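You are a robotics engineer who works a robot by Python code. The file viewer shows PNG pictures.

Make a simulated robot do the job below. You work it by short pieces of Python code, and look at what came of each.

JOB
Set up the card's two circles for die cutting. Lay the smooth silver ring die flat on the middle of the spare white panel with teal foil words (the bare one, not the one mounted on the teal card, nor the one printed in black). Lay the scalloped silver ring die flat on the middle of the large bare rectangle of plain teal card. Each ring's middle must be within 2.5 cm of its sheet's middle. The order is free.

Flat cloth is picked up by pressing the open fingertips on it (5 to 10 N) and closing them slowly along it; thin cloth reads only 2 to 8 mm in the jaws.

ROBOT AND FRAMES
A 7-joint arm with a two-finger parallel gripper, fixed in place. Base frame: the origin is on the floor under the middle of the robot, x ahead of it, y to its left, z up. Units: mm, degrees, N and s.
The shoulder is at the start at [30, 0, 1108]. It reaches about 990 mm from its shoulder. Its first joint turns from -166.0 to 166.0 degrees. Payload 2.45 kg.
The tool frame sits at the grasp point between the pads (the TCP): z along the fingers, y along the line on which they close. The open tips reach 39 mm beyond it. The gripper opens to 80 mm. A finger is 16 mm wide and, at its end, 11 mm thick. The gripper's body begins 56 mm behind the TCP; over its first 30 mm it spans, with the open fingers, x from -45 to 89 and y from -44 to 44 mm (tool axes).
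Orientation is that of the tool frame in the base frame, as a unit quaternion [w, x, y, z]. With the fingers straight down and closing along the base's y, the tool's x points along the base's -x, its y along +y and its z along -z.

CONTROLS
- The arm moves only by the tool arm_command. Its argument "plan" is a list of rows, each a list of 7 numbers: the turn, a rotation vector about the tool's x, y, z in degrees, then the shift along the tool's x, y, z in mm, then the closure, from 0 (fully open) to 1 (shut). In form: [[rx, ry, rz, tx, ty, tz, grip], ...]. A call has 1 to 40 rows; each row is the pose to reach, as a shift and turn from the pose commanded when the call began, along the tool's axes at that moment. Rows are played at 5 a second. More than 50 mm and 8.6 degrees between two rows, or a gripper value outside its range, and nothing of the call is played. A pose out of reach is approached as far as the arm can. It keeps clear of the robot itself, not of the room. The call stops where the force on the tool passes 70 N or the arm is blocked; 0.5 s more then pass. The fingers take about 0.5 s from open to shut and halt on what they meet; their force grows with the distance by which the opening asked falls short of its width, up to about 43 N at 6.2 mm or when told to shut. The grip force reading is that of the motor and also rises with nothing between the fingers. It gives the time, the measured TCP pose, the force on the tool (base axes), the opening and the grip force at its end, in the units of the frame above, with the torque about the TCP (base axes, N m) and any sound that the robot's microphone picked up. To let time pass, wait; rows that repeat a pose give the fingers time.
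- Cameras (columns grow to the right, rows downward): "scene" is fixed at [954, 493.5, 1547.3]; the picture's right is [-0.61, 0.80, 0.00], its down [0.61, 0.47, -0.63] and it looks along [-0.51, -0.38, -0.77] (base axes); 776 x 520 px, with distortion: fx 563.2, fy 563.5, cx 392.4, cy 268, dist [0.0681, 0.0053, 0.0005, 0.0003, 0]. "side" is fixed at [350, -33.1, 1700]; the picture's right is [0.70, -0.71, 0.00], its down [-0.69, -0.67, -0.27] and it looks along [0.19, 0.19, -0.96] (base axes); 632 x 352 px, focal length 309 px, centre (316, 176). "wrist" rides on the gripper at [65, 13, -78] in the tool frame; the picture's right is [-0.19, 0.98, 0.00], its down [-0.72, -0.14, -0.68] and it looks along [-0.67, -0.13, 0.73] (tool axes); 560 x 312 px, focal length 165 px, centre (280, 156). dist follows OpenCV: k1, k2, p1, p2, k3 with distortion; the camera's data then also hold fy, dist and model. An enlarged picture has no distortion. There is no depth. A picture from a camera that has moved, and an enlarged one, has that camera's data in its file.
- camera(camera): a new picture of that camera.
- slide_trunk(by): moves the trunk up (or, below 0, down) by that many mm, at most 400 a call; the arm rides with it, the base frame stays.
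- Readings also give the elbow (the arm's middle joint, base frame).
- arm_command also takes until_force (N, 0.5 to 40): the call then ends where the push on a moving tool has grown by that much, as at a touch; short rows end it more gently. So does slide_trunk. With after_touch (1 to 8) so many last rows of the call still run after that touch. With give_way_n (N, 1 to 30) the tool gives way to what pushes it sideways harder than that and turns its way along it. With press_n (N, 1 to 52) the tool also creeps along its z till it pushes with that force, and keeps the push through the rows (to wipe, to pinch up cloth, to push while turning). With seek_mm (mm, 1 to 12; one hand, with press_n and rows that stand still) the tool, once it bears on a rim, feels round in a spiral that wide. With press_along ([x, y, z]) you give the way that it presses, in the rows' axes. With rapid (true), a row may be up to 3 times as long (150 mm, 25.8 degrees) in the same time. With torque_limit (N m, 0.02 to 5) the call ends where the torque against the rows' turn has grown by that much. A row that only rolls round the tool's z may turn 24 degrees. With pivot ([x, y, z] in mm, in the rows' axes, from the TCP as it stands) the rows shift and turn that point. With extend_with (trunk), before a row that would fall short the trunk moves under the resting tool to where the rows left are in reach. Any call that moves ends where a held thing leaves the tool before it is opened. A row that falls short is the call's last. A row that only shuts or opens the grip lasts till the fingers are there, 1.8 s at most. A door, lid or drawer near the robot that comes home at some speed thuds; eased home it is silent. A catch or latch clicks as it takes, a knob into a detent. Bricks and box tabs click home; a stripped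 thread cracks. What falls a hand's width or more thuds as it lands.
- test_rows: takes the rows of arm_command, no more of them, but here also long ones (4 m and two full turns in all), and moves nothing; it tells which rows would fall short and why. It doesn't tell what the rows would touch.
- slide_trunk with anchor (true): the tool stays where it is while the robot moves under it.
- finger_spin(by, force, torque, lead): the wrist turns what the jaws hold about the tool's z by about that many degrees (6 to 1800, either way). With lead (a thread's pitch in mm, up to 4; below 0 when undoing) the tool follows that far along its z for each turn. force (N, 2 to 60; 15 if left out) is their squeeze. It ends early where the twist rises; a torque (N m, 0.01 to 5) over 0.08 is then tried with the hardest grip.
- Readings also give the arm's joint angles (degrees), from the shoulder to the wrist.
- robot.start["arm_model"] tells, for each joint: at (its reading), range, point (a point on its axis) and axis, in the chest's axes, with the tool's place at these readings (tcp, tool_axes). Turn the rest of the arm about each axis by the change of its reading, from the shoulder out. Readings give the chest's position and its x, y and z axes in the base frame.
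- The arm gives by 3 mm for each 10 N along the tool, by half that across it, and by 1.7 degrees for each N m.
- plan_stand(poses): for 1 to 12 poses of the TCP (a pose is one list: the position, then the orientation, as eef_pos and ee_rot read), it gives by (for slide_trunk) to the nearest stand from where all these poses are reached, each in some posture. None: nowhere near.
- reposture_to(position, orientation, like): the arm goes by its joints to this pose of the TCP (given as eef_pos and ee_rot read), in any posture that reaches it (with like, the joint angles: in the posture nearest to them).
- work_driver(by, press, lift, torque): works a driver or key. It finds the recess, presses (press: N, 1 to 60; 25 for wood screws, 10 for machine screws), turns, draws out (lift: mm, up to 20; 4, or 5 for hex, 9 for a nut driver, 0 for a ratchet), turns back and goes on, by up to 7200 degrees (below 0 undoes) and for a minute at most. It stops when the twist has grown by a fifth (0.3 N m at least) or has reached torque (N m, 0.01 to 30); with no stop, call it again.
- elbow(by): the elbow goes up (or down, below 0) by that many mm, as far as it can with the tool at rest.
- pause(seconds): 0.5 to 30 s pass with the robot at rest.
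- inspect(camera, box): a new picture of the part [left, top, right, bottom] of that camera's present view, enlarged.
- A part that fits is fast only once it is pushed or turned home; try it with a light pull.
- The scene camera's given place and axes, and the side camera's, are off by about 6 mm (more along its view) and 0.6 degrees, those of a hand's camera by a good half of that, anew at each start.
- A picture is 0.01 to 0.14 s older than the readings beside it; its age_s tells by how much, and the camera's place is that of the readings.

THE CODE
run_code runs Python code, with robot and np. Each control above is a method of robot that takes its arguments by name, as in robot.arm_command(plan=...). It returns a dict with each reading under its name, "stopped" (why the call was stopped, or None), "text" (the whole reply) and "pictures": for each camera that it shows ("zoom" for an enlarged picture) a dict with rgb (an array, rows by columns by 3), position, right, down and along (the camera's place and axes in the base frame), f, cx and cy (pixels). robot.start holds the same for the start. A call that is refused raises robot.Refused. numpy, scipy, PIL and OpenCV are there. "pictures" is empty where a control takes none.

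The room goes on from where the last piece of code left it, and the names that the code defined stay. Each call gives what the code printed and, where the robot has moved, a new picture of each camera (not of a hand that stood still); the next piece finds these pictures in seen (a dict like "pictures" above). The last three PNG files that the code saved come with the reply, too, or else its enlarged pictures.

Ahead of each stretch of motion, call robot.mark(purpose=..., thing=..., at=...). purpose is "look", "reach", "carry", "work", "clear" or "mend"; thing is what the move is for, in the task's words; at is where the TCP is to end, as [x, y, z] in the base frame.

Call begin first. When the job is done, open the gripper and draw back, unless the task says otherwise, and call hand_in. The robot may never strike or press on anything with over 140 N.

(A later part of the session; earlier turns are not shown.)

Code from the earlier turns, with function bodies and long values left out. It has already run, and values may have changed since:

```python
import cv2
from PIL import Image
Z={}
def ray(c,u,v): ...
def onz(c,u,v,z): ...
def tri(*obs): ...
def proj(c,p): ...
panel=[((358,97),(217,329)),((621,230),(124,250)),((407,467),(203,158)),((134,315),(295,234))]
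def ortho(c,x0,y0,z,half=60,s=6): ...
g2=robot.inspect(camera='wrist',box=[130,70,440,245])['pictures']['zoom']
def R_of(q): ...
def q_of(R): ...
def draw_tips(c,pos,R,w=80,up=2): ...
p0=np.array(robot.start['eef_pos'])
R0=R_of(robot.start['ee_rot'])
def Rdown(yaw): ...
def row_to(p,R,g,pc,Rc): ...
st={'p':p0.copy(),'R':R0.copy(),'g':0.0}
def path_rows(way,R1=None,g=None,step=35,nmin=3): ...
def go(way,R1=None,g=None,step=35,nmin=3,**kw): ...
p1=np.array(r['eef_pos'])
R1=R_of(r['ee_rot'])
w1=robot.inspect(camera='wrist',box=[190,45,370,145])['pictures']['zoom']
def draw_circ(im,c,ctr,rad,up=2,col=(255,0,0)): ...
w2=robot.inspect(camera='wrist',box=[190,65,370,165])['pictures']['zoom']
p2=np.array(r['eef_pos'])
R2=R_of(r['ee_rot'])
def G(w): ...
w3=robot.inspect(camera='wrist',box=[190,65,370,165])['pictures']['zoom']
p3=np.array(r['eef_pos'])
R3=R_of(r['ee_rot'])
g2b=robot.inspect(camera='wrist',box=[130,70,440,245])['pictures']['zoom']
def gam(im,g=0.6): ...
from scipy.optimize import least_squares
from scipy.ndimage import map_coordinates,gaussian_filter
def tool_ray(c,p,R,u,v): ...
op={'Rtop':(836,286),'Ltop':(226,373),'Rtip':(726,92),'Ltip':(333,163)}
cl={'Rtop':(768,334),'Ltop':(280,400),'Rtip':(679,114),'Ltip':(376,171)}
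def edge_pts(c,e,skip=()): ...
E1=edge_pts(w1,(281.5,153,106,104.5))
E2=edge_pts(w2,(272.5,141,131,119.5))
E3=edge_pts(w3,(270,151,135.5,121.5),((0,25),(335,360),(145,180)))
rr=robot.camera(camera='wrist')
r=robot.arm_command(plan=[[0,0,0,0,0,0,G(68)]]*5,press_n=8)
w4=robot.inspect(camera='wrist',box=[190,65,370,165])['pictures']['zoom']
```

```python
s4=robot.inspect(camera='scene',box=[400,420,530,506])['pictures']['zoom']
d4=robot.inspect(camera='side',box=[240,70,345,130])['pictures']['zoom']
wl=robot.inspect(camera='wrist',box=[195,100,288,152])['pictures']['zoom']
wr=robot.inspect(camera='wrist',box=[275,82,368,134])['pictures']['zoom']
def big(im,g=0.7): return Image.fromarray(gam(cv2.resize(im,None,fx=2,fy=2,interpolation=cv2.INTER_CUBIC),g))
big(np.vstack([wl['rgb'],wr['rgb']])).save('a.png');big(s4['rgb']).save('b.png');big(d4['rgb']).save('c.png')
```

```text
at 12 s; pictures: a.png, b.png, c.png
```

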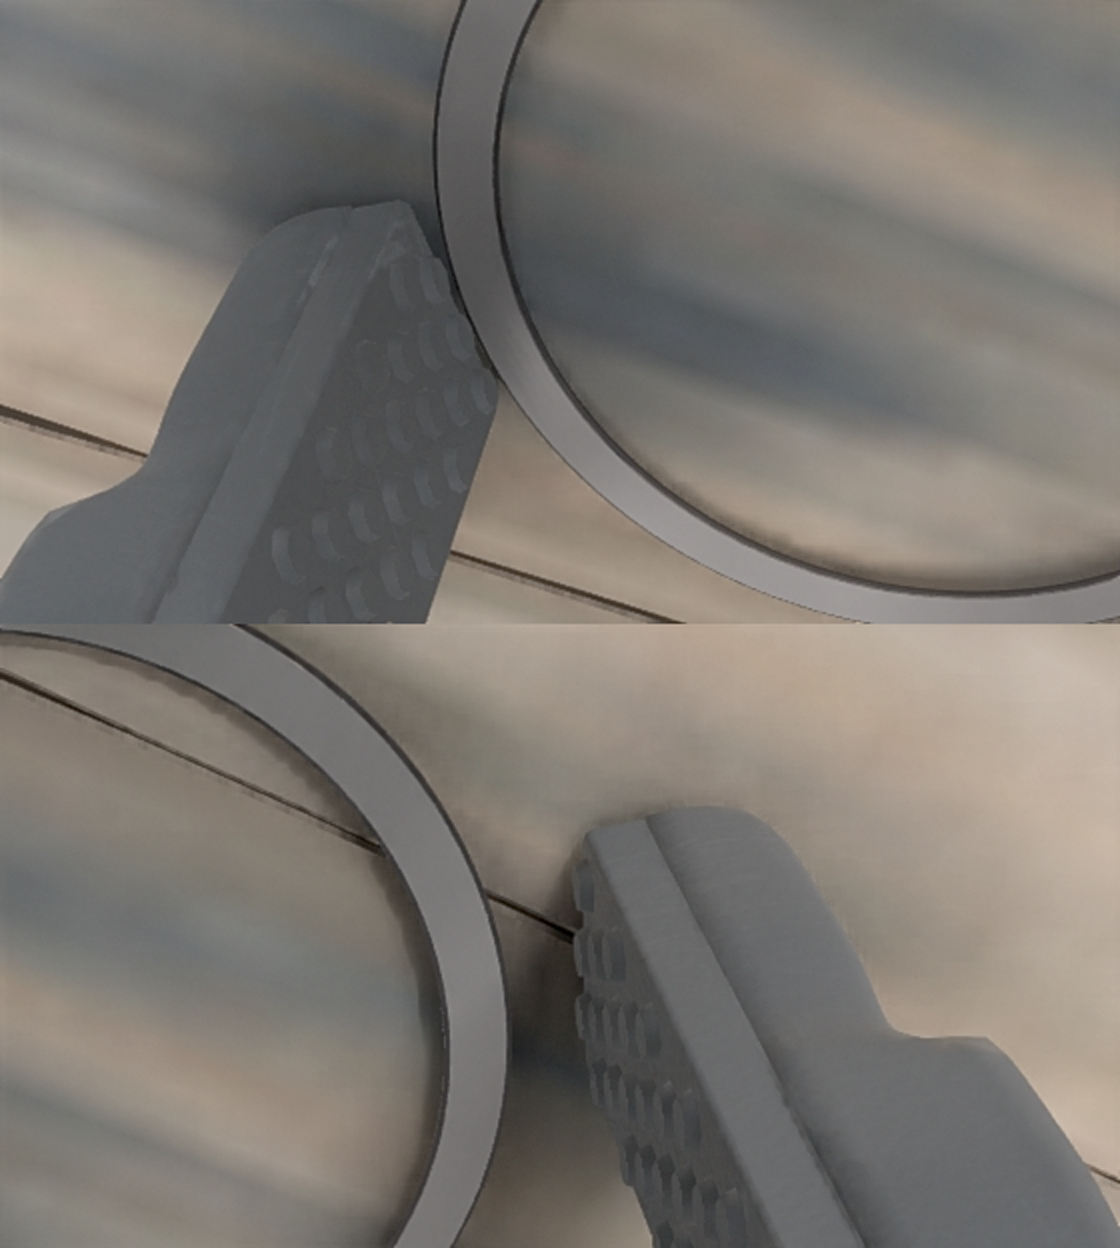

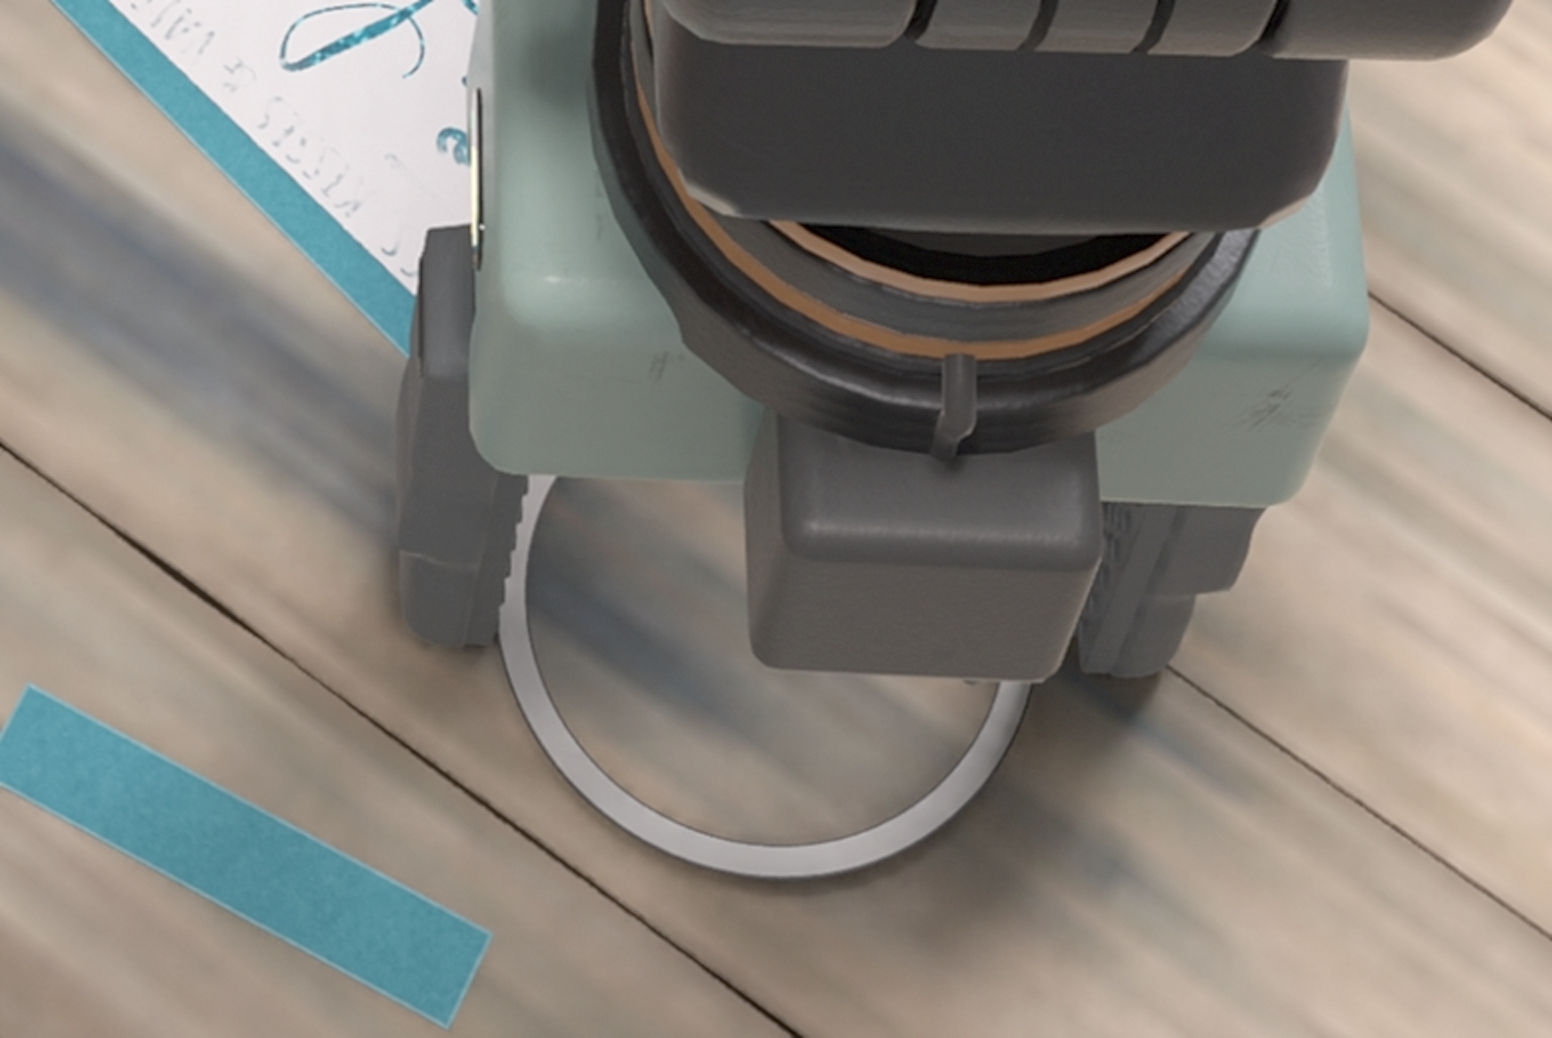

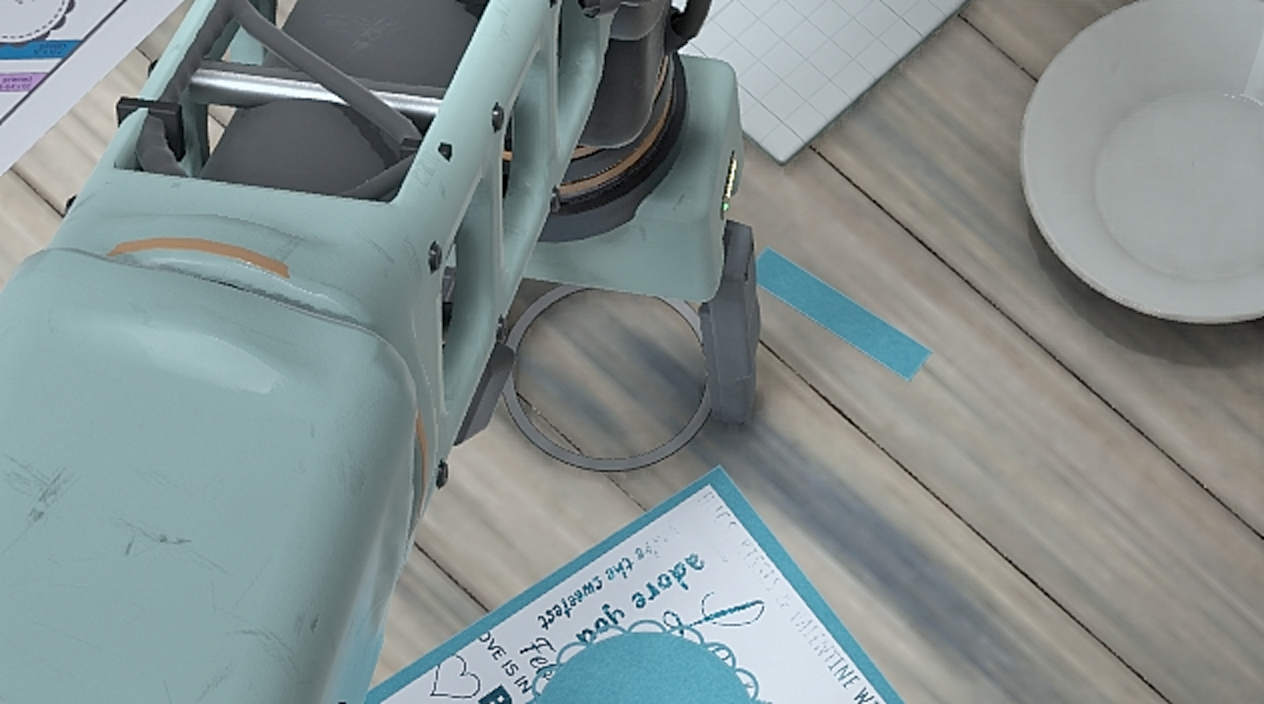

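```python
r=robot.arm_command(plan=[[0,0,0,0,0,-4.5,G(68)],[0,0,0,0,-2.5,-5,G(68)]])
print(r['text'])
w5=robot.inspect(camera='wrist',box=[190,65,370,165])['pictures']['zoom'];print(w5['position'])
s5=robot.inspect(camera='scene',box=[400,420,530,506])['pictures']['zoom']
big(w5['rgb']).save('a.png');big(s5['rgb']).save('b.png')
```

```text
time_s: 12.5
eef_pos: [665.7, 402.6, 796.4]
ee_rot: [0.0, -0.3, 0.954, 0.0]
ft_force: [0.9, -0.4, 0.5]
torque: [0.02, 0.0, -0.01]
grip_width: 67.7
gripper_force: 0.0
joint angles: [-29.6, 78.8, 8.1, 40.7, -9.0, 60.9, 0.6]
elbow: [380.4, 204.8, 1150.2]
joints allow a turn about the tool's z of: [190.0, -180.0]
trunk travel left (down, up): [-136.0, 404.0]
chest position: [-0.5, 0.9, 1107.4]
chest axes: [[1.0, -0.0002, -0.0004], [0.0002, 1.0, -0.0002], [0.0004, 0.0002, 1.0]]
[603.8 373.4 873.1]
at 13 s; pictures: scene, wrist, side, a.png, b.png
```

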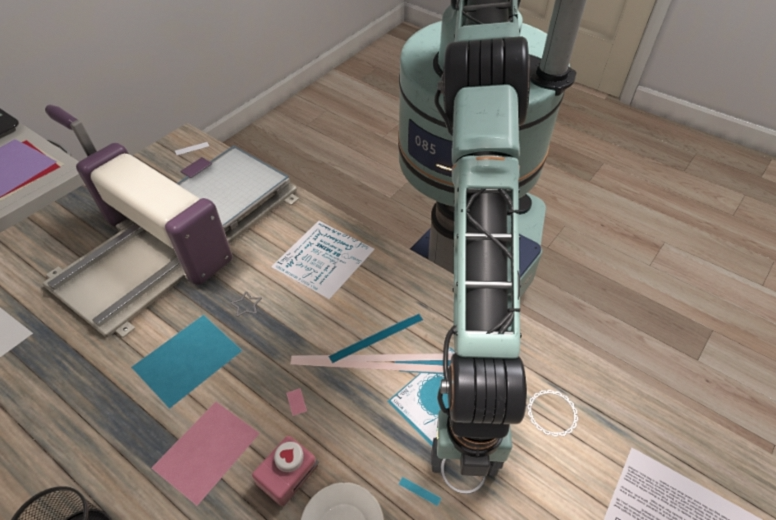

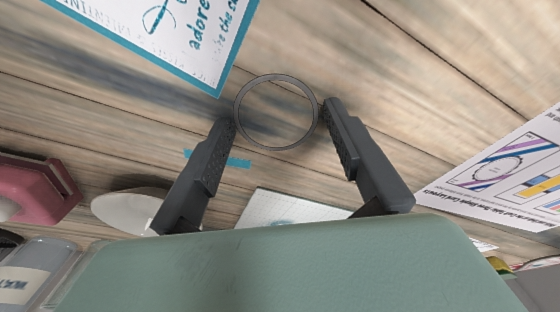

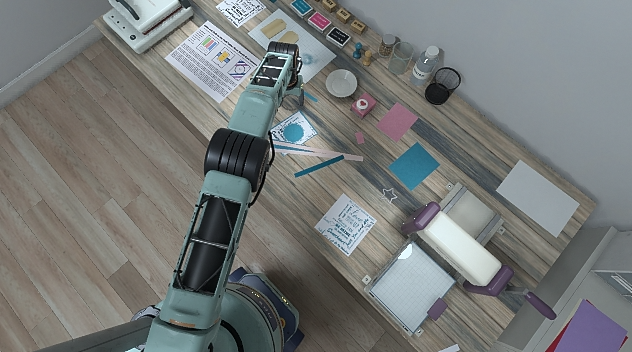

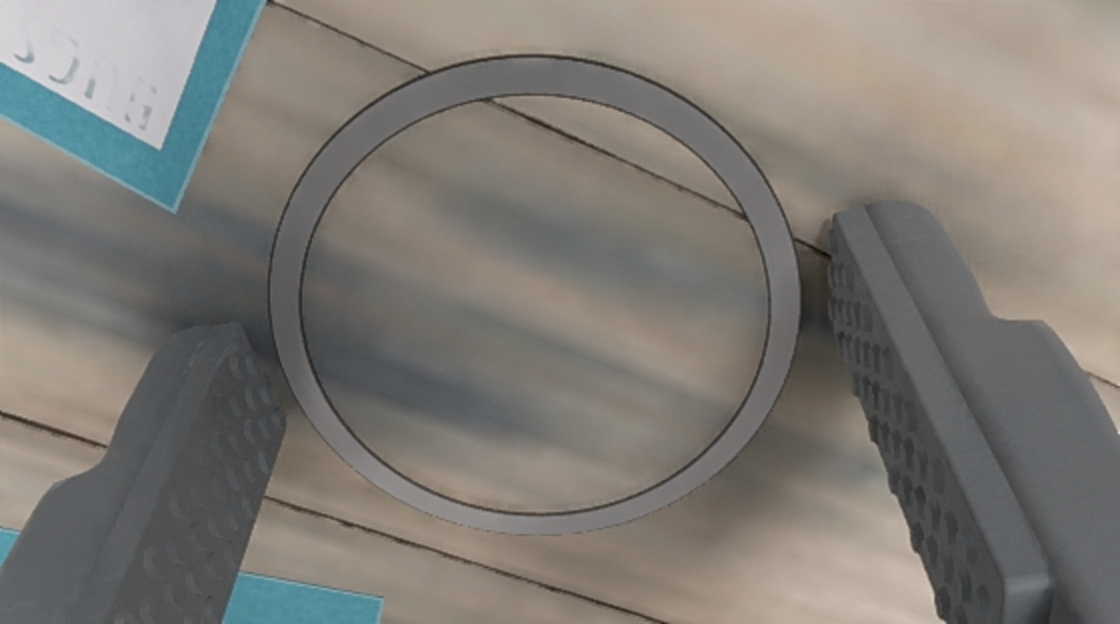

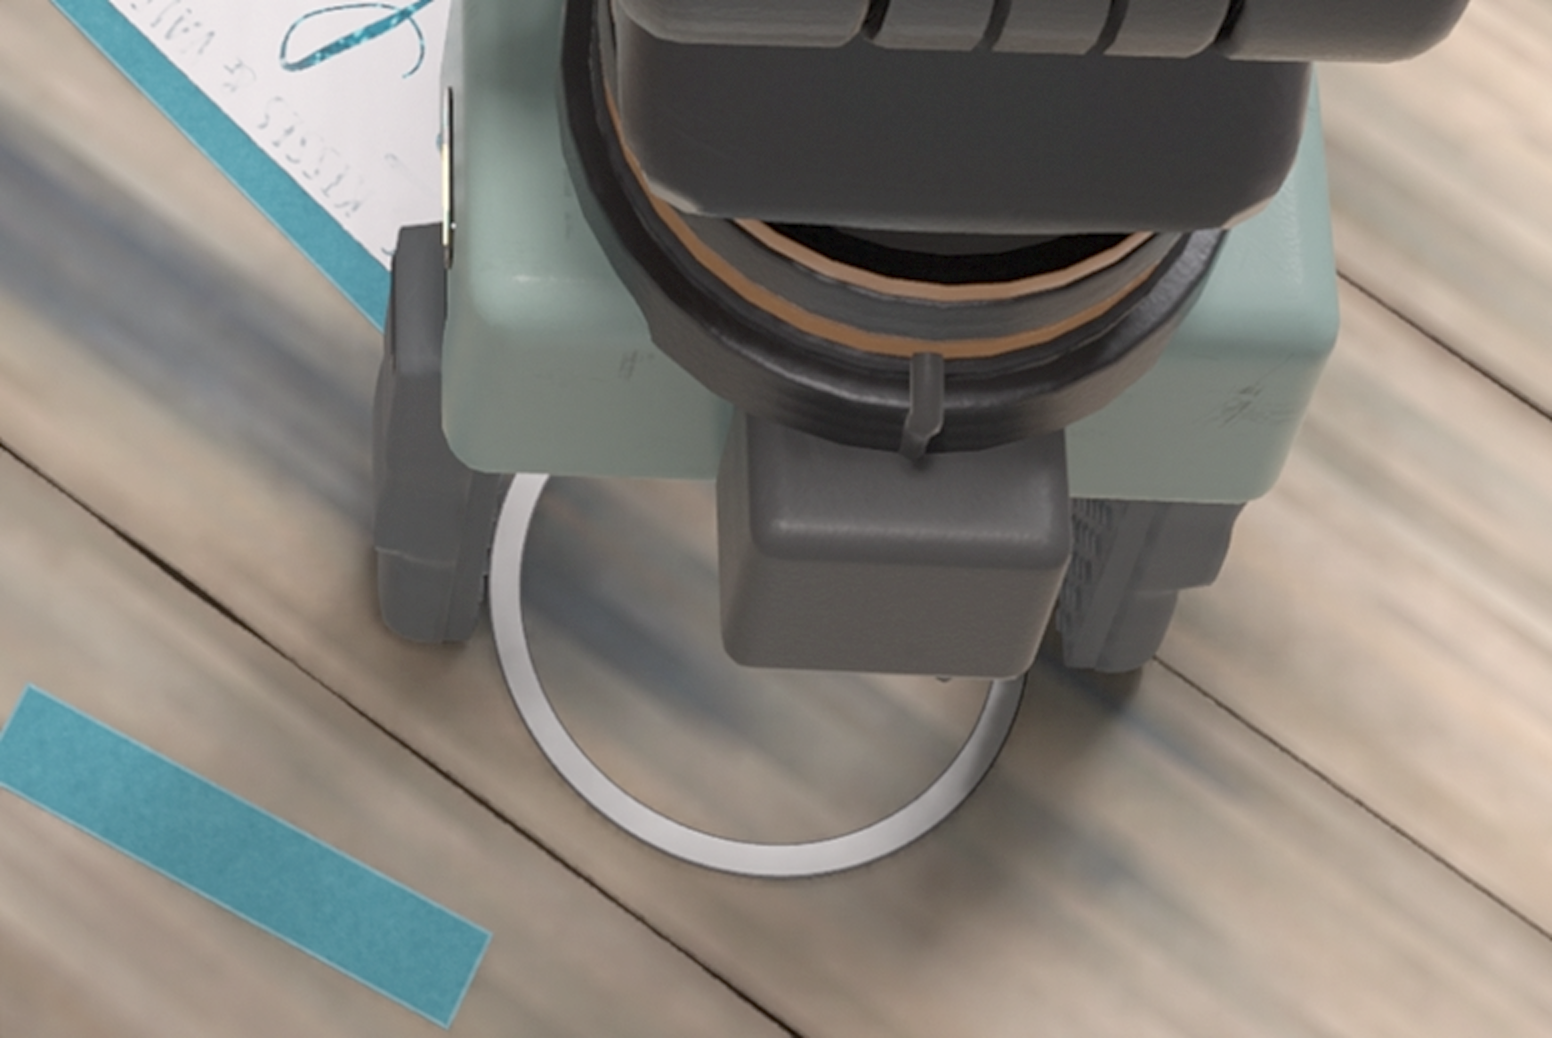

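```python
robot.mark(purpose='reach',thing='smooth silver ring die',at=[666,402,794])
r=robot.arm_command(plan=[[0,0,0,0.3,-0.7,2.5,G(68)],[0,0,0,0.3,-0.7,5.5,G(68)]])
print(r['text'])
w6=robot.inspect(camera='wrist',box=[190,65,370,165])['pictures']['zoom'];print(w6['position'])
big(w6['rgb']).save('a.png')
```

```text
time_s: 13.3
eef_pos: [665.7, 400.3, 795.2]
ee_rot: [0.0, -0.3, 0.954, 0.0]
ft_force: [-3.0, -0.5, 8.2]
torque: [-0.12, 0.06, 0.0]
grip_width: 67.1
gripper_force: 0.1
joint angles: [-29.6, 79.1, 8.1, 40.4, -9.0, 60.9, 0.6]
elbow: [379.7, 204.8, 1144.8]
joints allow a turn about the tool's z of: [190.0, -180.0]
trunk travel left (down, up): [-136.0, 404.0]
chest position: [0.3, 0.3, 1108.3]
chest axes: [[1.0, -0.0002, 0.0003], [0.0002, 1.0, 0.0001], [-0.0003, -0.0001, 1.0]]
[604.7 374.1 871.1]
at 13 s; pictures: scene, wrist, side, a.png
```

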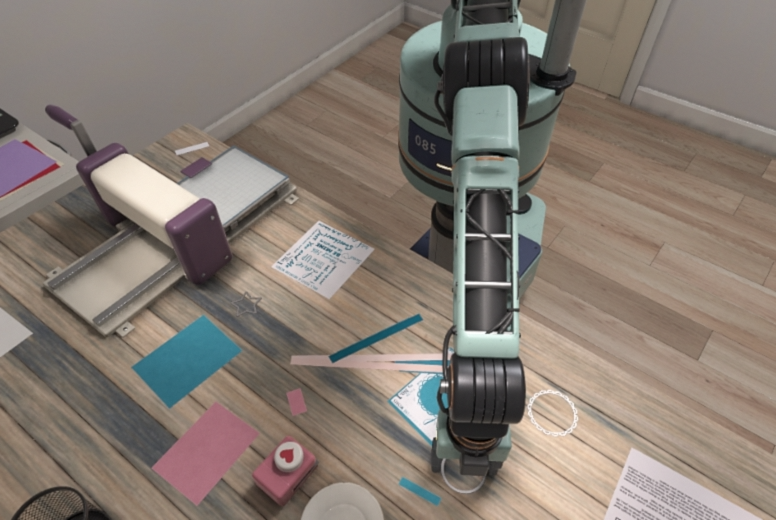

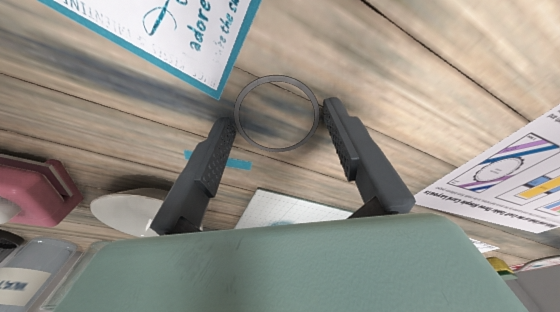

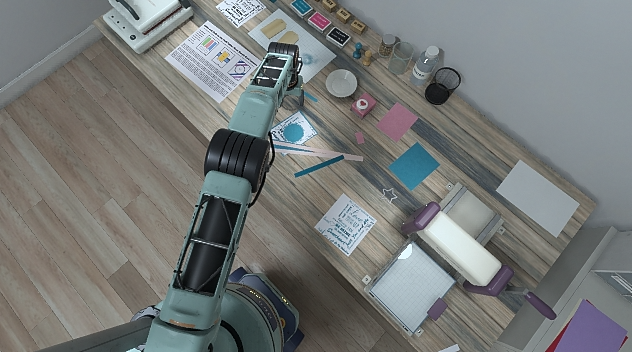

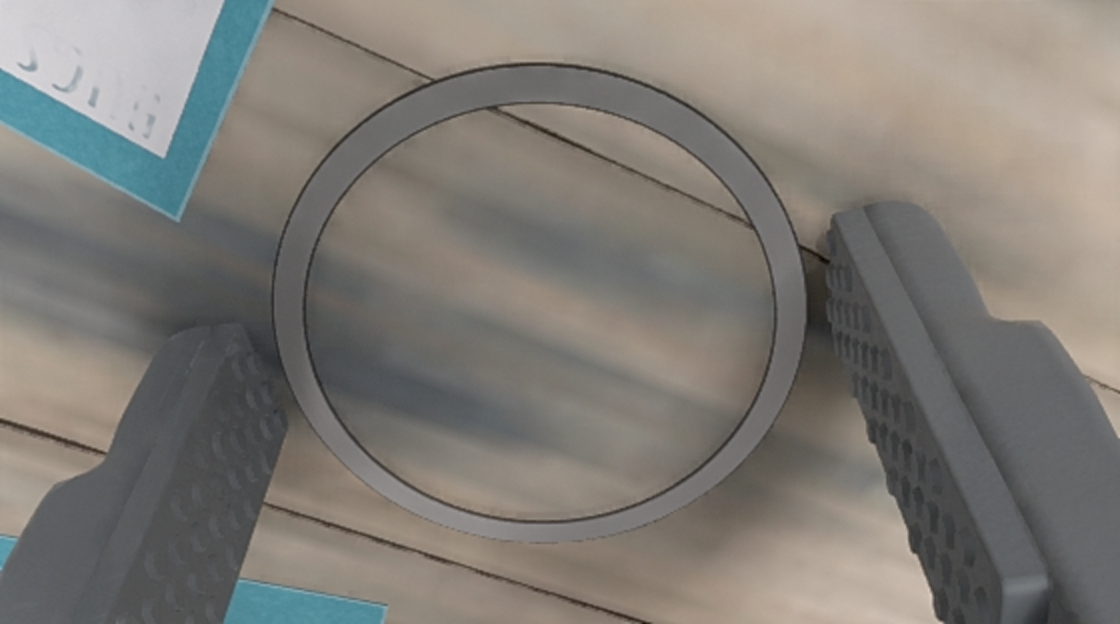

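```python
r=robot.arm_command(plan=[[0,0,0,0,0,0.5,G(63.5)],[0,0,0,0,0,1.0,G(59)],[0,0,0,0,0,1.0,G(59)],[0,0,0,0,0,1.0,G(59)]])
print(r['text'])
w7=robot.inspect(camera='wrist',box=[190,65,370,165])['pictures']['zoom'];print(w7['position'])
big(w7['rgb']).save('a.png')
```

```text
time_s: 14.6
eef_pos: [665.9, 401.3, 792.8]
ee_rot: [0.0, -0.3, 0.954, 0.001]
ft_force: [0.9, 0.8, 6.3]
mean force: [0.79, 1.21, 6.37]
torque: [-0.05, 0.05, 0.03]
grip_width: 63.6
gripper_force: 23.4
joint angles: [-29.6, 79.2, 8.0, 40.4, -9.0, 60.8, 0.6]
elbow: [379.7, 204.8, 1144.8]
joints allow a turn about the tool's z of: [190.0, -180.0]
trunk travel left (down, up): [-136.0, 404.0]
chest position: [0.7, 0.4, 1108.2]
chest axes: [[1.0, -0.0002, 0.0], [0.0002, 1.0, 0.0], [0.0, 0.0, 1.0]]
[604.  374.8 870.4]
at 15 s; pictures: scene, wrist, side, a.png
```

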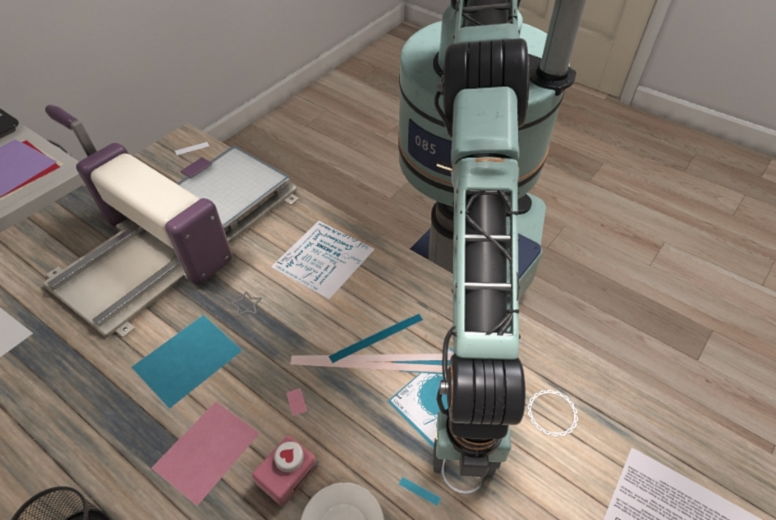

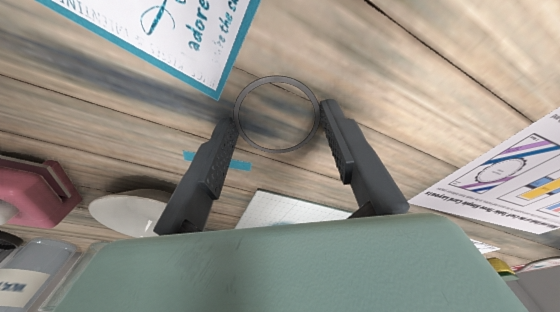

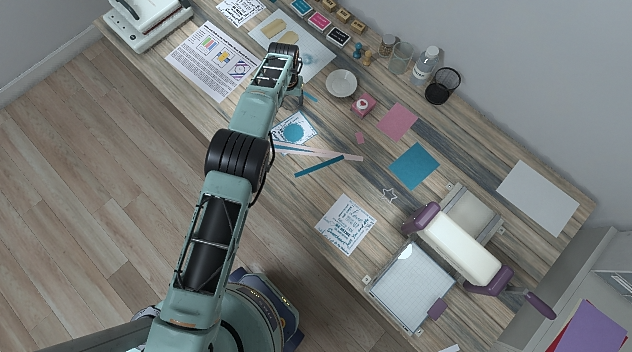

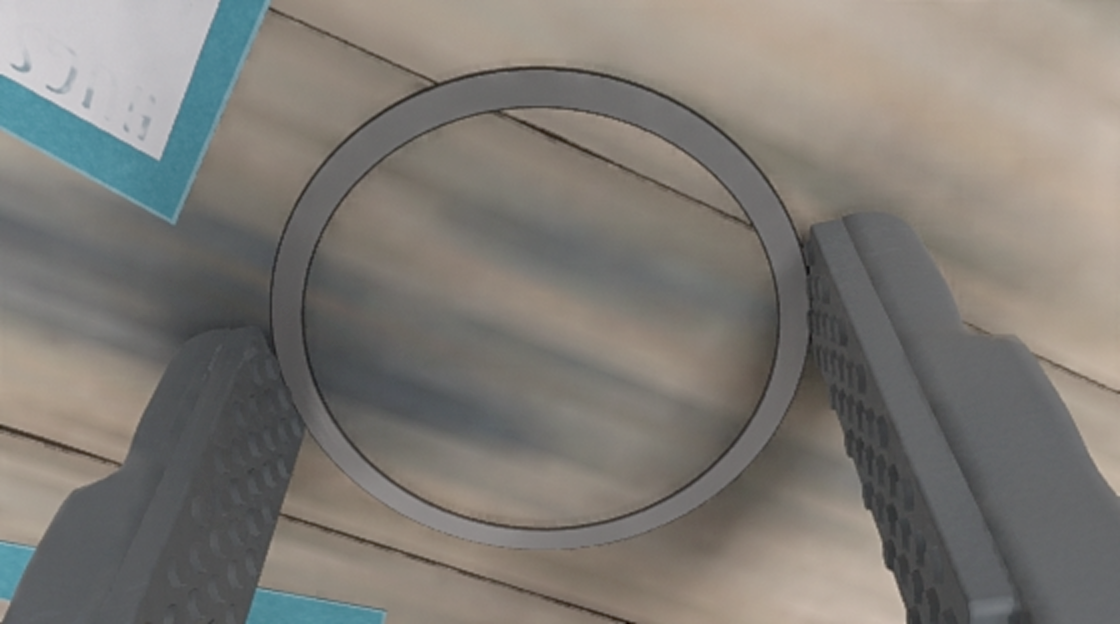

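```python
robot.mark(purpose='carry',thing='smooth silver ring die',at=[495,-15,794])
st.update(p=np.array([665.9,401.5,790.]),R=Rdown(35),g=G(59))
r=go([[665.9,401.5,825]],nmin=5)
w8=robot.inspect(camera='wrist',box=[190,65,370,165])['pictures']['zoom'];print(w8['position'])
big(w8['rgb']).save('a.png')
```

```text
time_s: 16.2
eef_pos: [664.4, 402.1, 826.4]
ee_rot: [0.0, -0.301, 0.954, 0.0]
ft_force: [-0.7, 0.6, 0.3]
torque: [0.0, 0.0, 0.03]
grip_width: 63.6
gripper_force: 23.0
joint angles: [-29.5, 75.5, 8.1, 42.9, -8.9, 61.9, 0.8]
elbow: [376.8, 202.0, 1172.0]
joints allow a turn about the tool's z of: [190.0, -180.0]
trunk travel left (down, up): [-136.0, 404.0]
chest position: [-0.8, 1.4, 1107.1]
chest axes: [[1.0, -0.0002, -0.0003], [0.0002, 1.0, -0.0002], [0.0003, 0.0002, 1.0]]
[602.9 375.1 902.6]
at 16 s; pictures: scene, wrist, side, a.png
```

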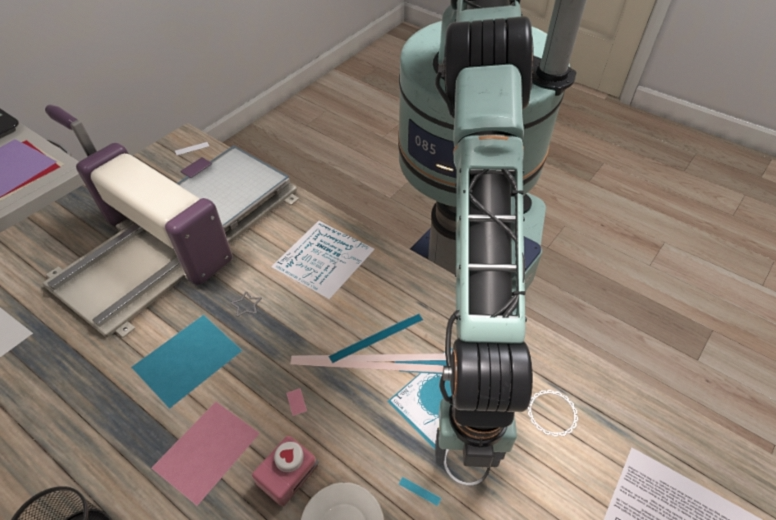

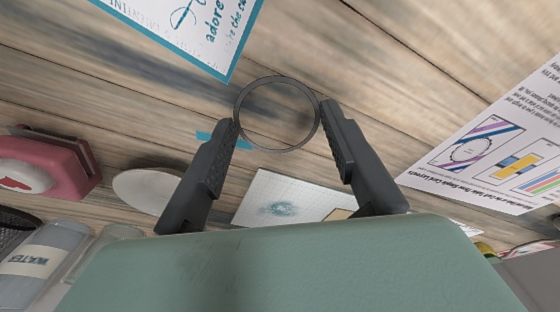

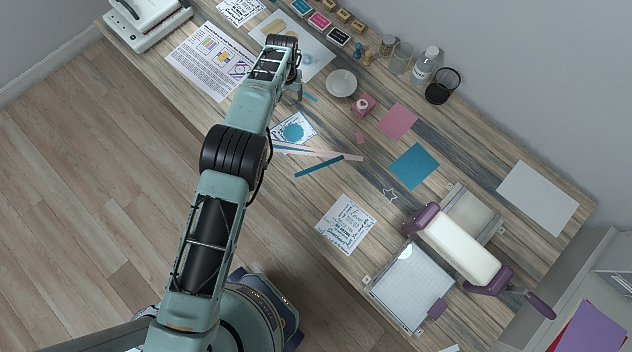

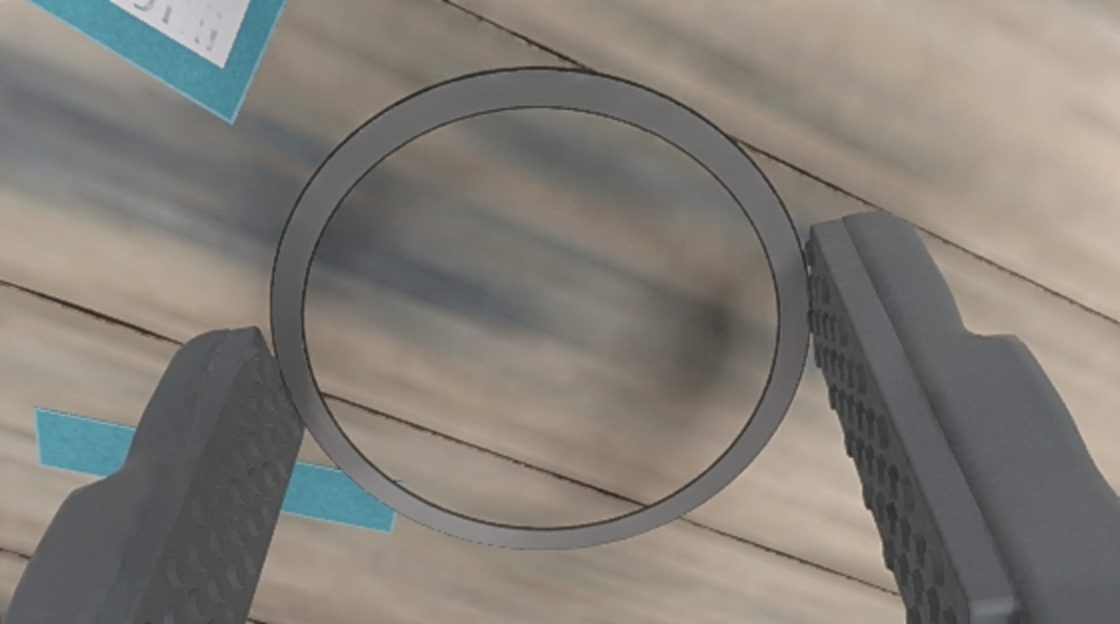

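```python
r=go([[640,330,855],[495,-15,875],[495,-15,810]],Rdown(10),step=38)
w9=robot.inspect(camera='wrist',box=[130,10,430,180])['pictures']['zoom'];print(w9['position'])
s9=robot.inspect(camera='scene',box=[250,200,400,310])['pictures']['zoom']
```

```text
time_s: 20.9
eef_pos: [494.2, -17.9, 809.9]
ee_rot: [-0.001, -0.087, 0.996, 0.002]
ft_force: [0.6, 0.2, 0.3]
torque: [-0.01, 0.0, 0.0]
grip_width: 63.6
gripper_force: 23.7
joint angles: [4.3, 46.0, 2.7, 117.3, -6.4, 16.9, -6.3]
elbow: [350.4, -22.9, 1363.2]
joints allow a turn about the tool's z of: [240.0, -220.0]
trunk travel left (down, up): [-136.0, 404.0]
chest position: [0.0, -0.8, 1107.4]
chest axes: [[1.0, -0.0007, -0.0003], [0.0007, 1.0, 0.0001], [0.0003, -0.0001, 1.0]]
[426.6 -15.9 886.4]
at 21 s; pictures: scene, wrist, side, 072_zoom.png, 073_zoom.png
```

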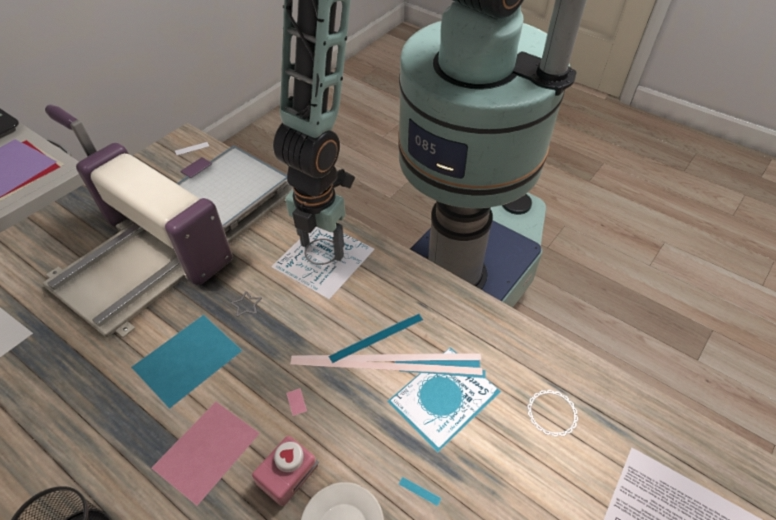

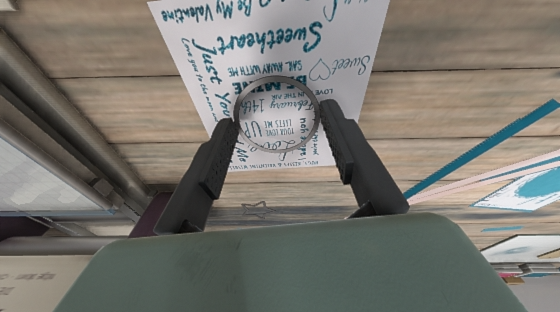

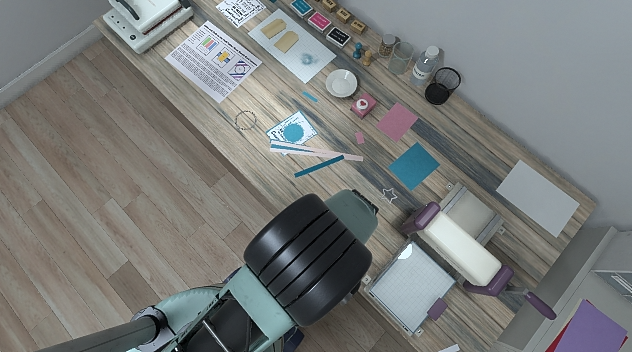

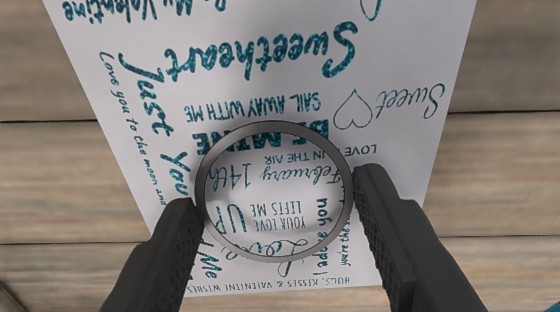

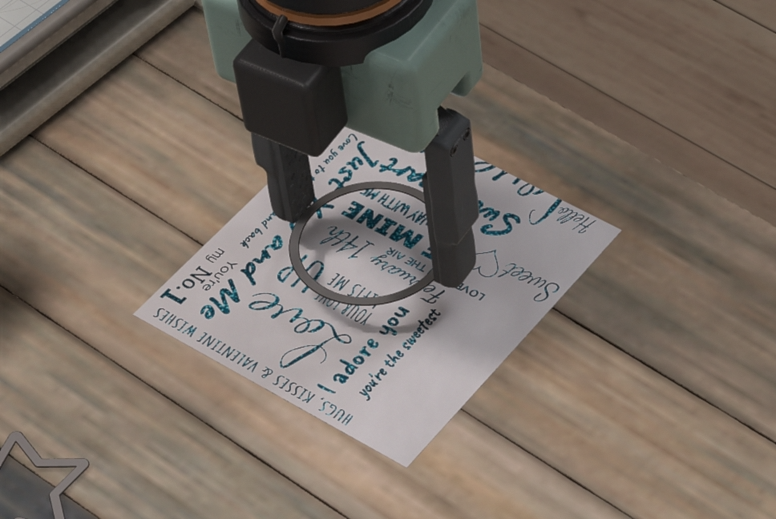

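```python
pc_panel=np.mean([onz(Z['sc_panel'],*s,757) for s,_ in panel],0)
ring=onz(s9,370,243,774);print(pc_panel,ring)
d=np.clip((pc_panel-ring)[:2],-6,6)
pc,Rc=st['p'],st['R']
rows=[]
for i,z in enumerate([806,802,799,797,796,795,794,793,792,791,790,789,788]):
    u=min(1,(i+1)/3)
    rows.append([float(x) for x in row_to([pc[0]+d[0]*u,pc[1]+d[1]*u,z],Rc,st['g'],pc,Rc)])
r=robot.arm_command(plan=rows,until_force=2)
print(r['text'])
st['p']=np.array([pc[0]+d[0],pc[1]+d[1],r['eef_pos'][2]])
w10=robot.inspect(camera='wrist',box=[190,65,370,165])['pictures']['zoom'];print(w10['position'])
s10=robot.inspect(camera='scene',box=[250,200,400,310])['pictures']['zoom']
```

```text
[494.13 -15.72 757.  ] [495.72 -17.77 774.  ]
time_s: 23.2
eef_pos: [494.0, -14.6, 795.0]
ee_rot: [-0.001, -0.086, 0.996, 0.001]
ft_force: [0.1, -0.6, 2.4]
torque: [-0.05, 0.01, -0.02]
grip_width: 63.6
gripper_force: 23.1
joint angles: [3.7, 48.0, 2.3, 116.9, -6.4, 15.3, -5.9]
elbow: [356.7, -20.2, 1349.0]
joints allow a turn about the tool's z of: [240.0, -220.0]
trunk travel left (down, up): [-136.0, 404.0]
chest position: [0.4, -0.6, 1107.4]
chest axes: [[1.0, 0.0002, -0.0002], [-0.0002, 1.0, 0.0], [0.0002, 0.0, 1.0]]
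stopped in row 9: the force on the tool changed by as much as was asked; the commanded pose now lies on the row's line, as far along as the tool got
[427.4 -13.6 871.6]
at 23 s; pictures: scene, wrist, side, 076_zoom.png, 077_zoom.png
```

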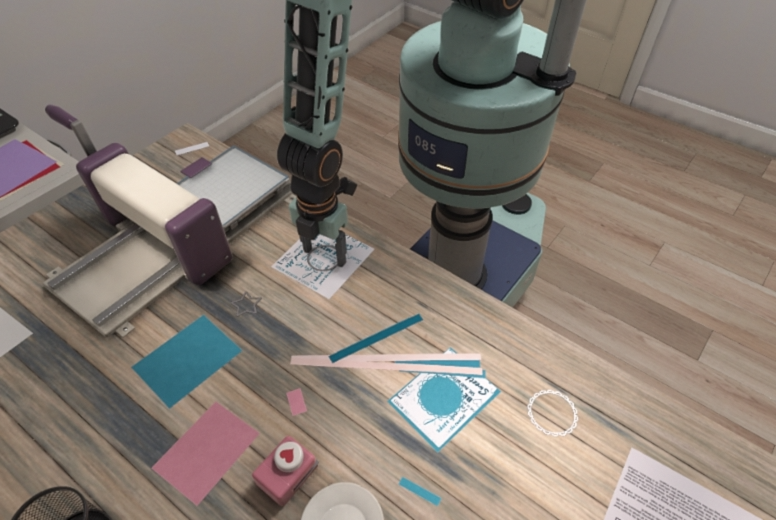

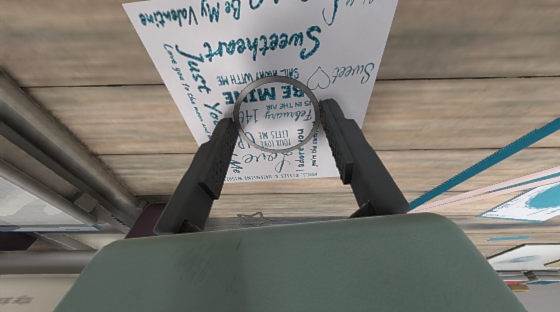

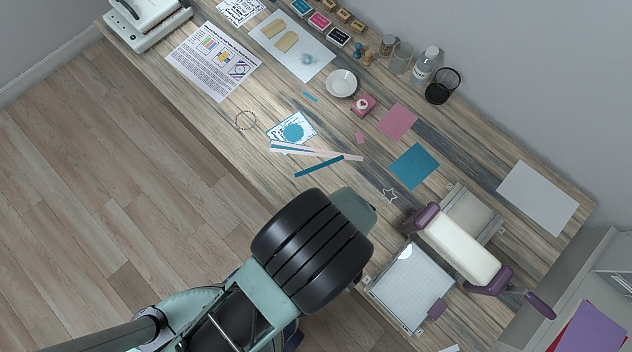

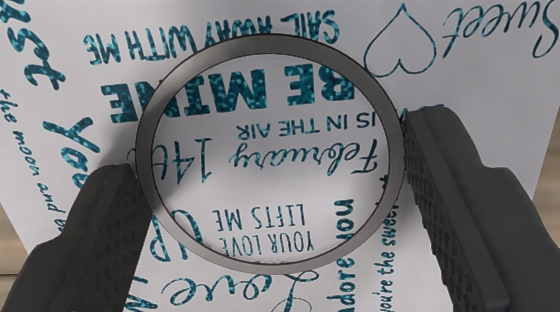

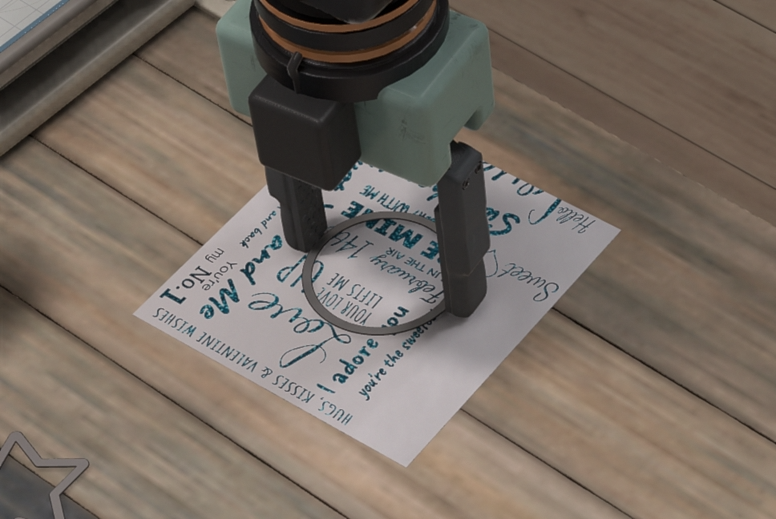

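```python
robot.mark(purpose='clear',thing='smooth silver ring die',at=[494,-14,815])
r=robot.arm_command(plan=[[0,0,0,0,0,-1.5,G(68)],[0,0,0,0,0,-2.5,G(68)],[0,0,0,0,0,-3,G(68)],[0,0,0,0,0,-4,G(68)],[0,0,0,0,0,-10,G(68)],[0,0,0,0,0,-20,G(68)]])
print(r['text'])
st.update(p=st['p']+[0,0,19.5],g=G(68))
if r['grip_width']>66 and not r['stopped']:
    robot.mark(purpose='reach',thing='scalloped silver ring die',at=[514,459,799])
    r=go([[494,10,870],[514,459.5,885],[514,459.5,818]],Rdown(12.3),g=0.0,step=45)
    w11=robot.inspect(camera='wrist',box=[190,50,370,160])['pictures']['zoom'];print(w11['position'])
    s11=robot.inspect(camera='scene',box=[488,365,618,451])['pictures']['zoom']
    s12=robot.inspect(camera='scene',box=[250,200,400,310])['pictures']['zoom']
    p11=np.array(r['eef_pos']);R11=R_of(r['ee_rot'])
    big(w11['rgb']).save('a.png');Image.fromarray(draw_tips(s11,p11,R11)).save('b.png');Image.fromarray(s12['rgb']).save('c.png')
```

```text
time_s: 24.9
eef_pos: [492.5, -13.0, 814.1]
ee_rot: [-0.001, -0.086, 0.996, 0.001]
ft_force: [-0.9, 0.4, -0.4]
torque: [0.01, 0.0, -0.02]
grip_width: 67.8
gripper_force: 0.0
joint angles: [3.9, 45.3, 2.6, 117.7, -6.2, 17.2, -6.1]
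elbow: [346.7, -19.2, 1365.2]
joints allow a turn about the tool's z of: [240.0, -220.0]
trunk travel left (down, up): [-136.0, 404.0]
chest position: [0.5, -0.7, 1107.4]
chest axes: [[1.0, 0.0, -0.0003], [0.0, 1.0, 0.0], [0.0003, 0.0, 1.0]]
time_s: 28.6
eef_pos: [513.0, 459.5, 819.2]
ee_rot: [0.001, -0.106, 0.994, -0.001]
ft_force: [1.1, -0.1, 0.1]
torque: [0.0, 0.0, -0.01]
grip_width: 79.4
gripper_force: 0.1
joint angles: [-43.8, 61.9, -0.1, 73.8, -0.2, 44.2, 31.6]
elbow: [305.9, 260.6, 1262.5]
joints allow a turn about the tool's z of: [170.0, -240.0]
trunk travel left (down, up): [-136.0, 404.0]
chest position: [0.3, 0.1, 1107.9]
chest axes: [[1.0, 0.0, -0.0004], [0.0, 1.0, -0.0002], [0.0004, 0.0002, 1.0]]
[445.1 458.9 896.1]
at 29 s; pictures: scene, wrist, side, a.png, b.png, c.png
```

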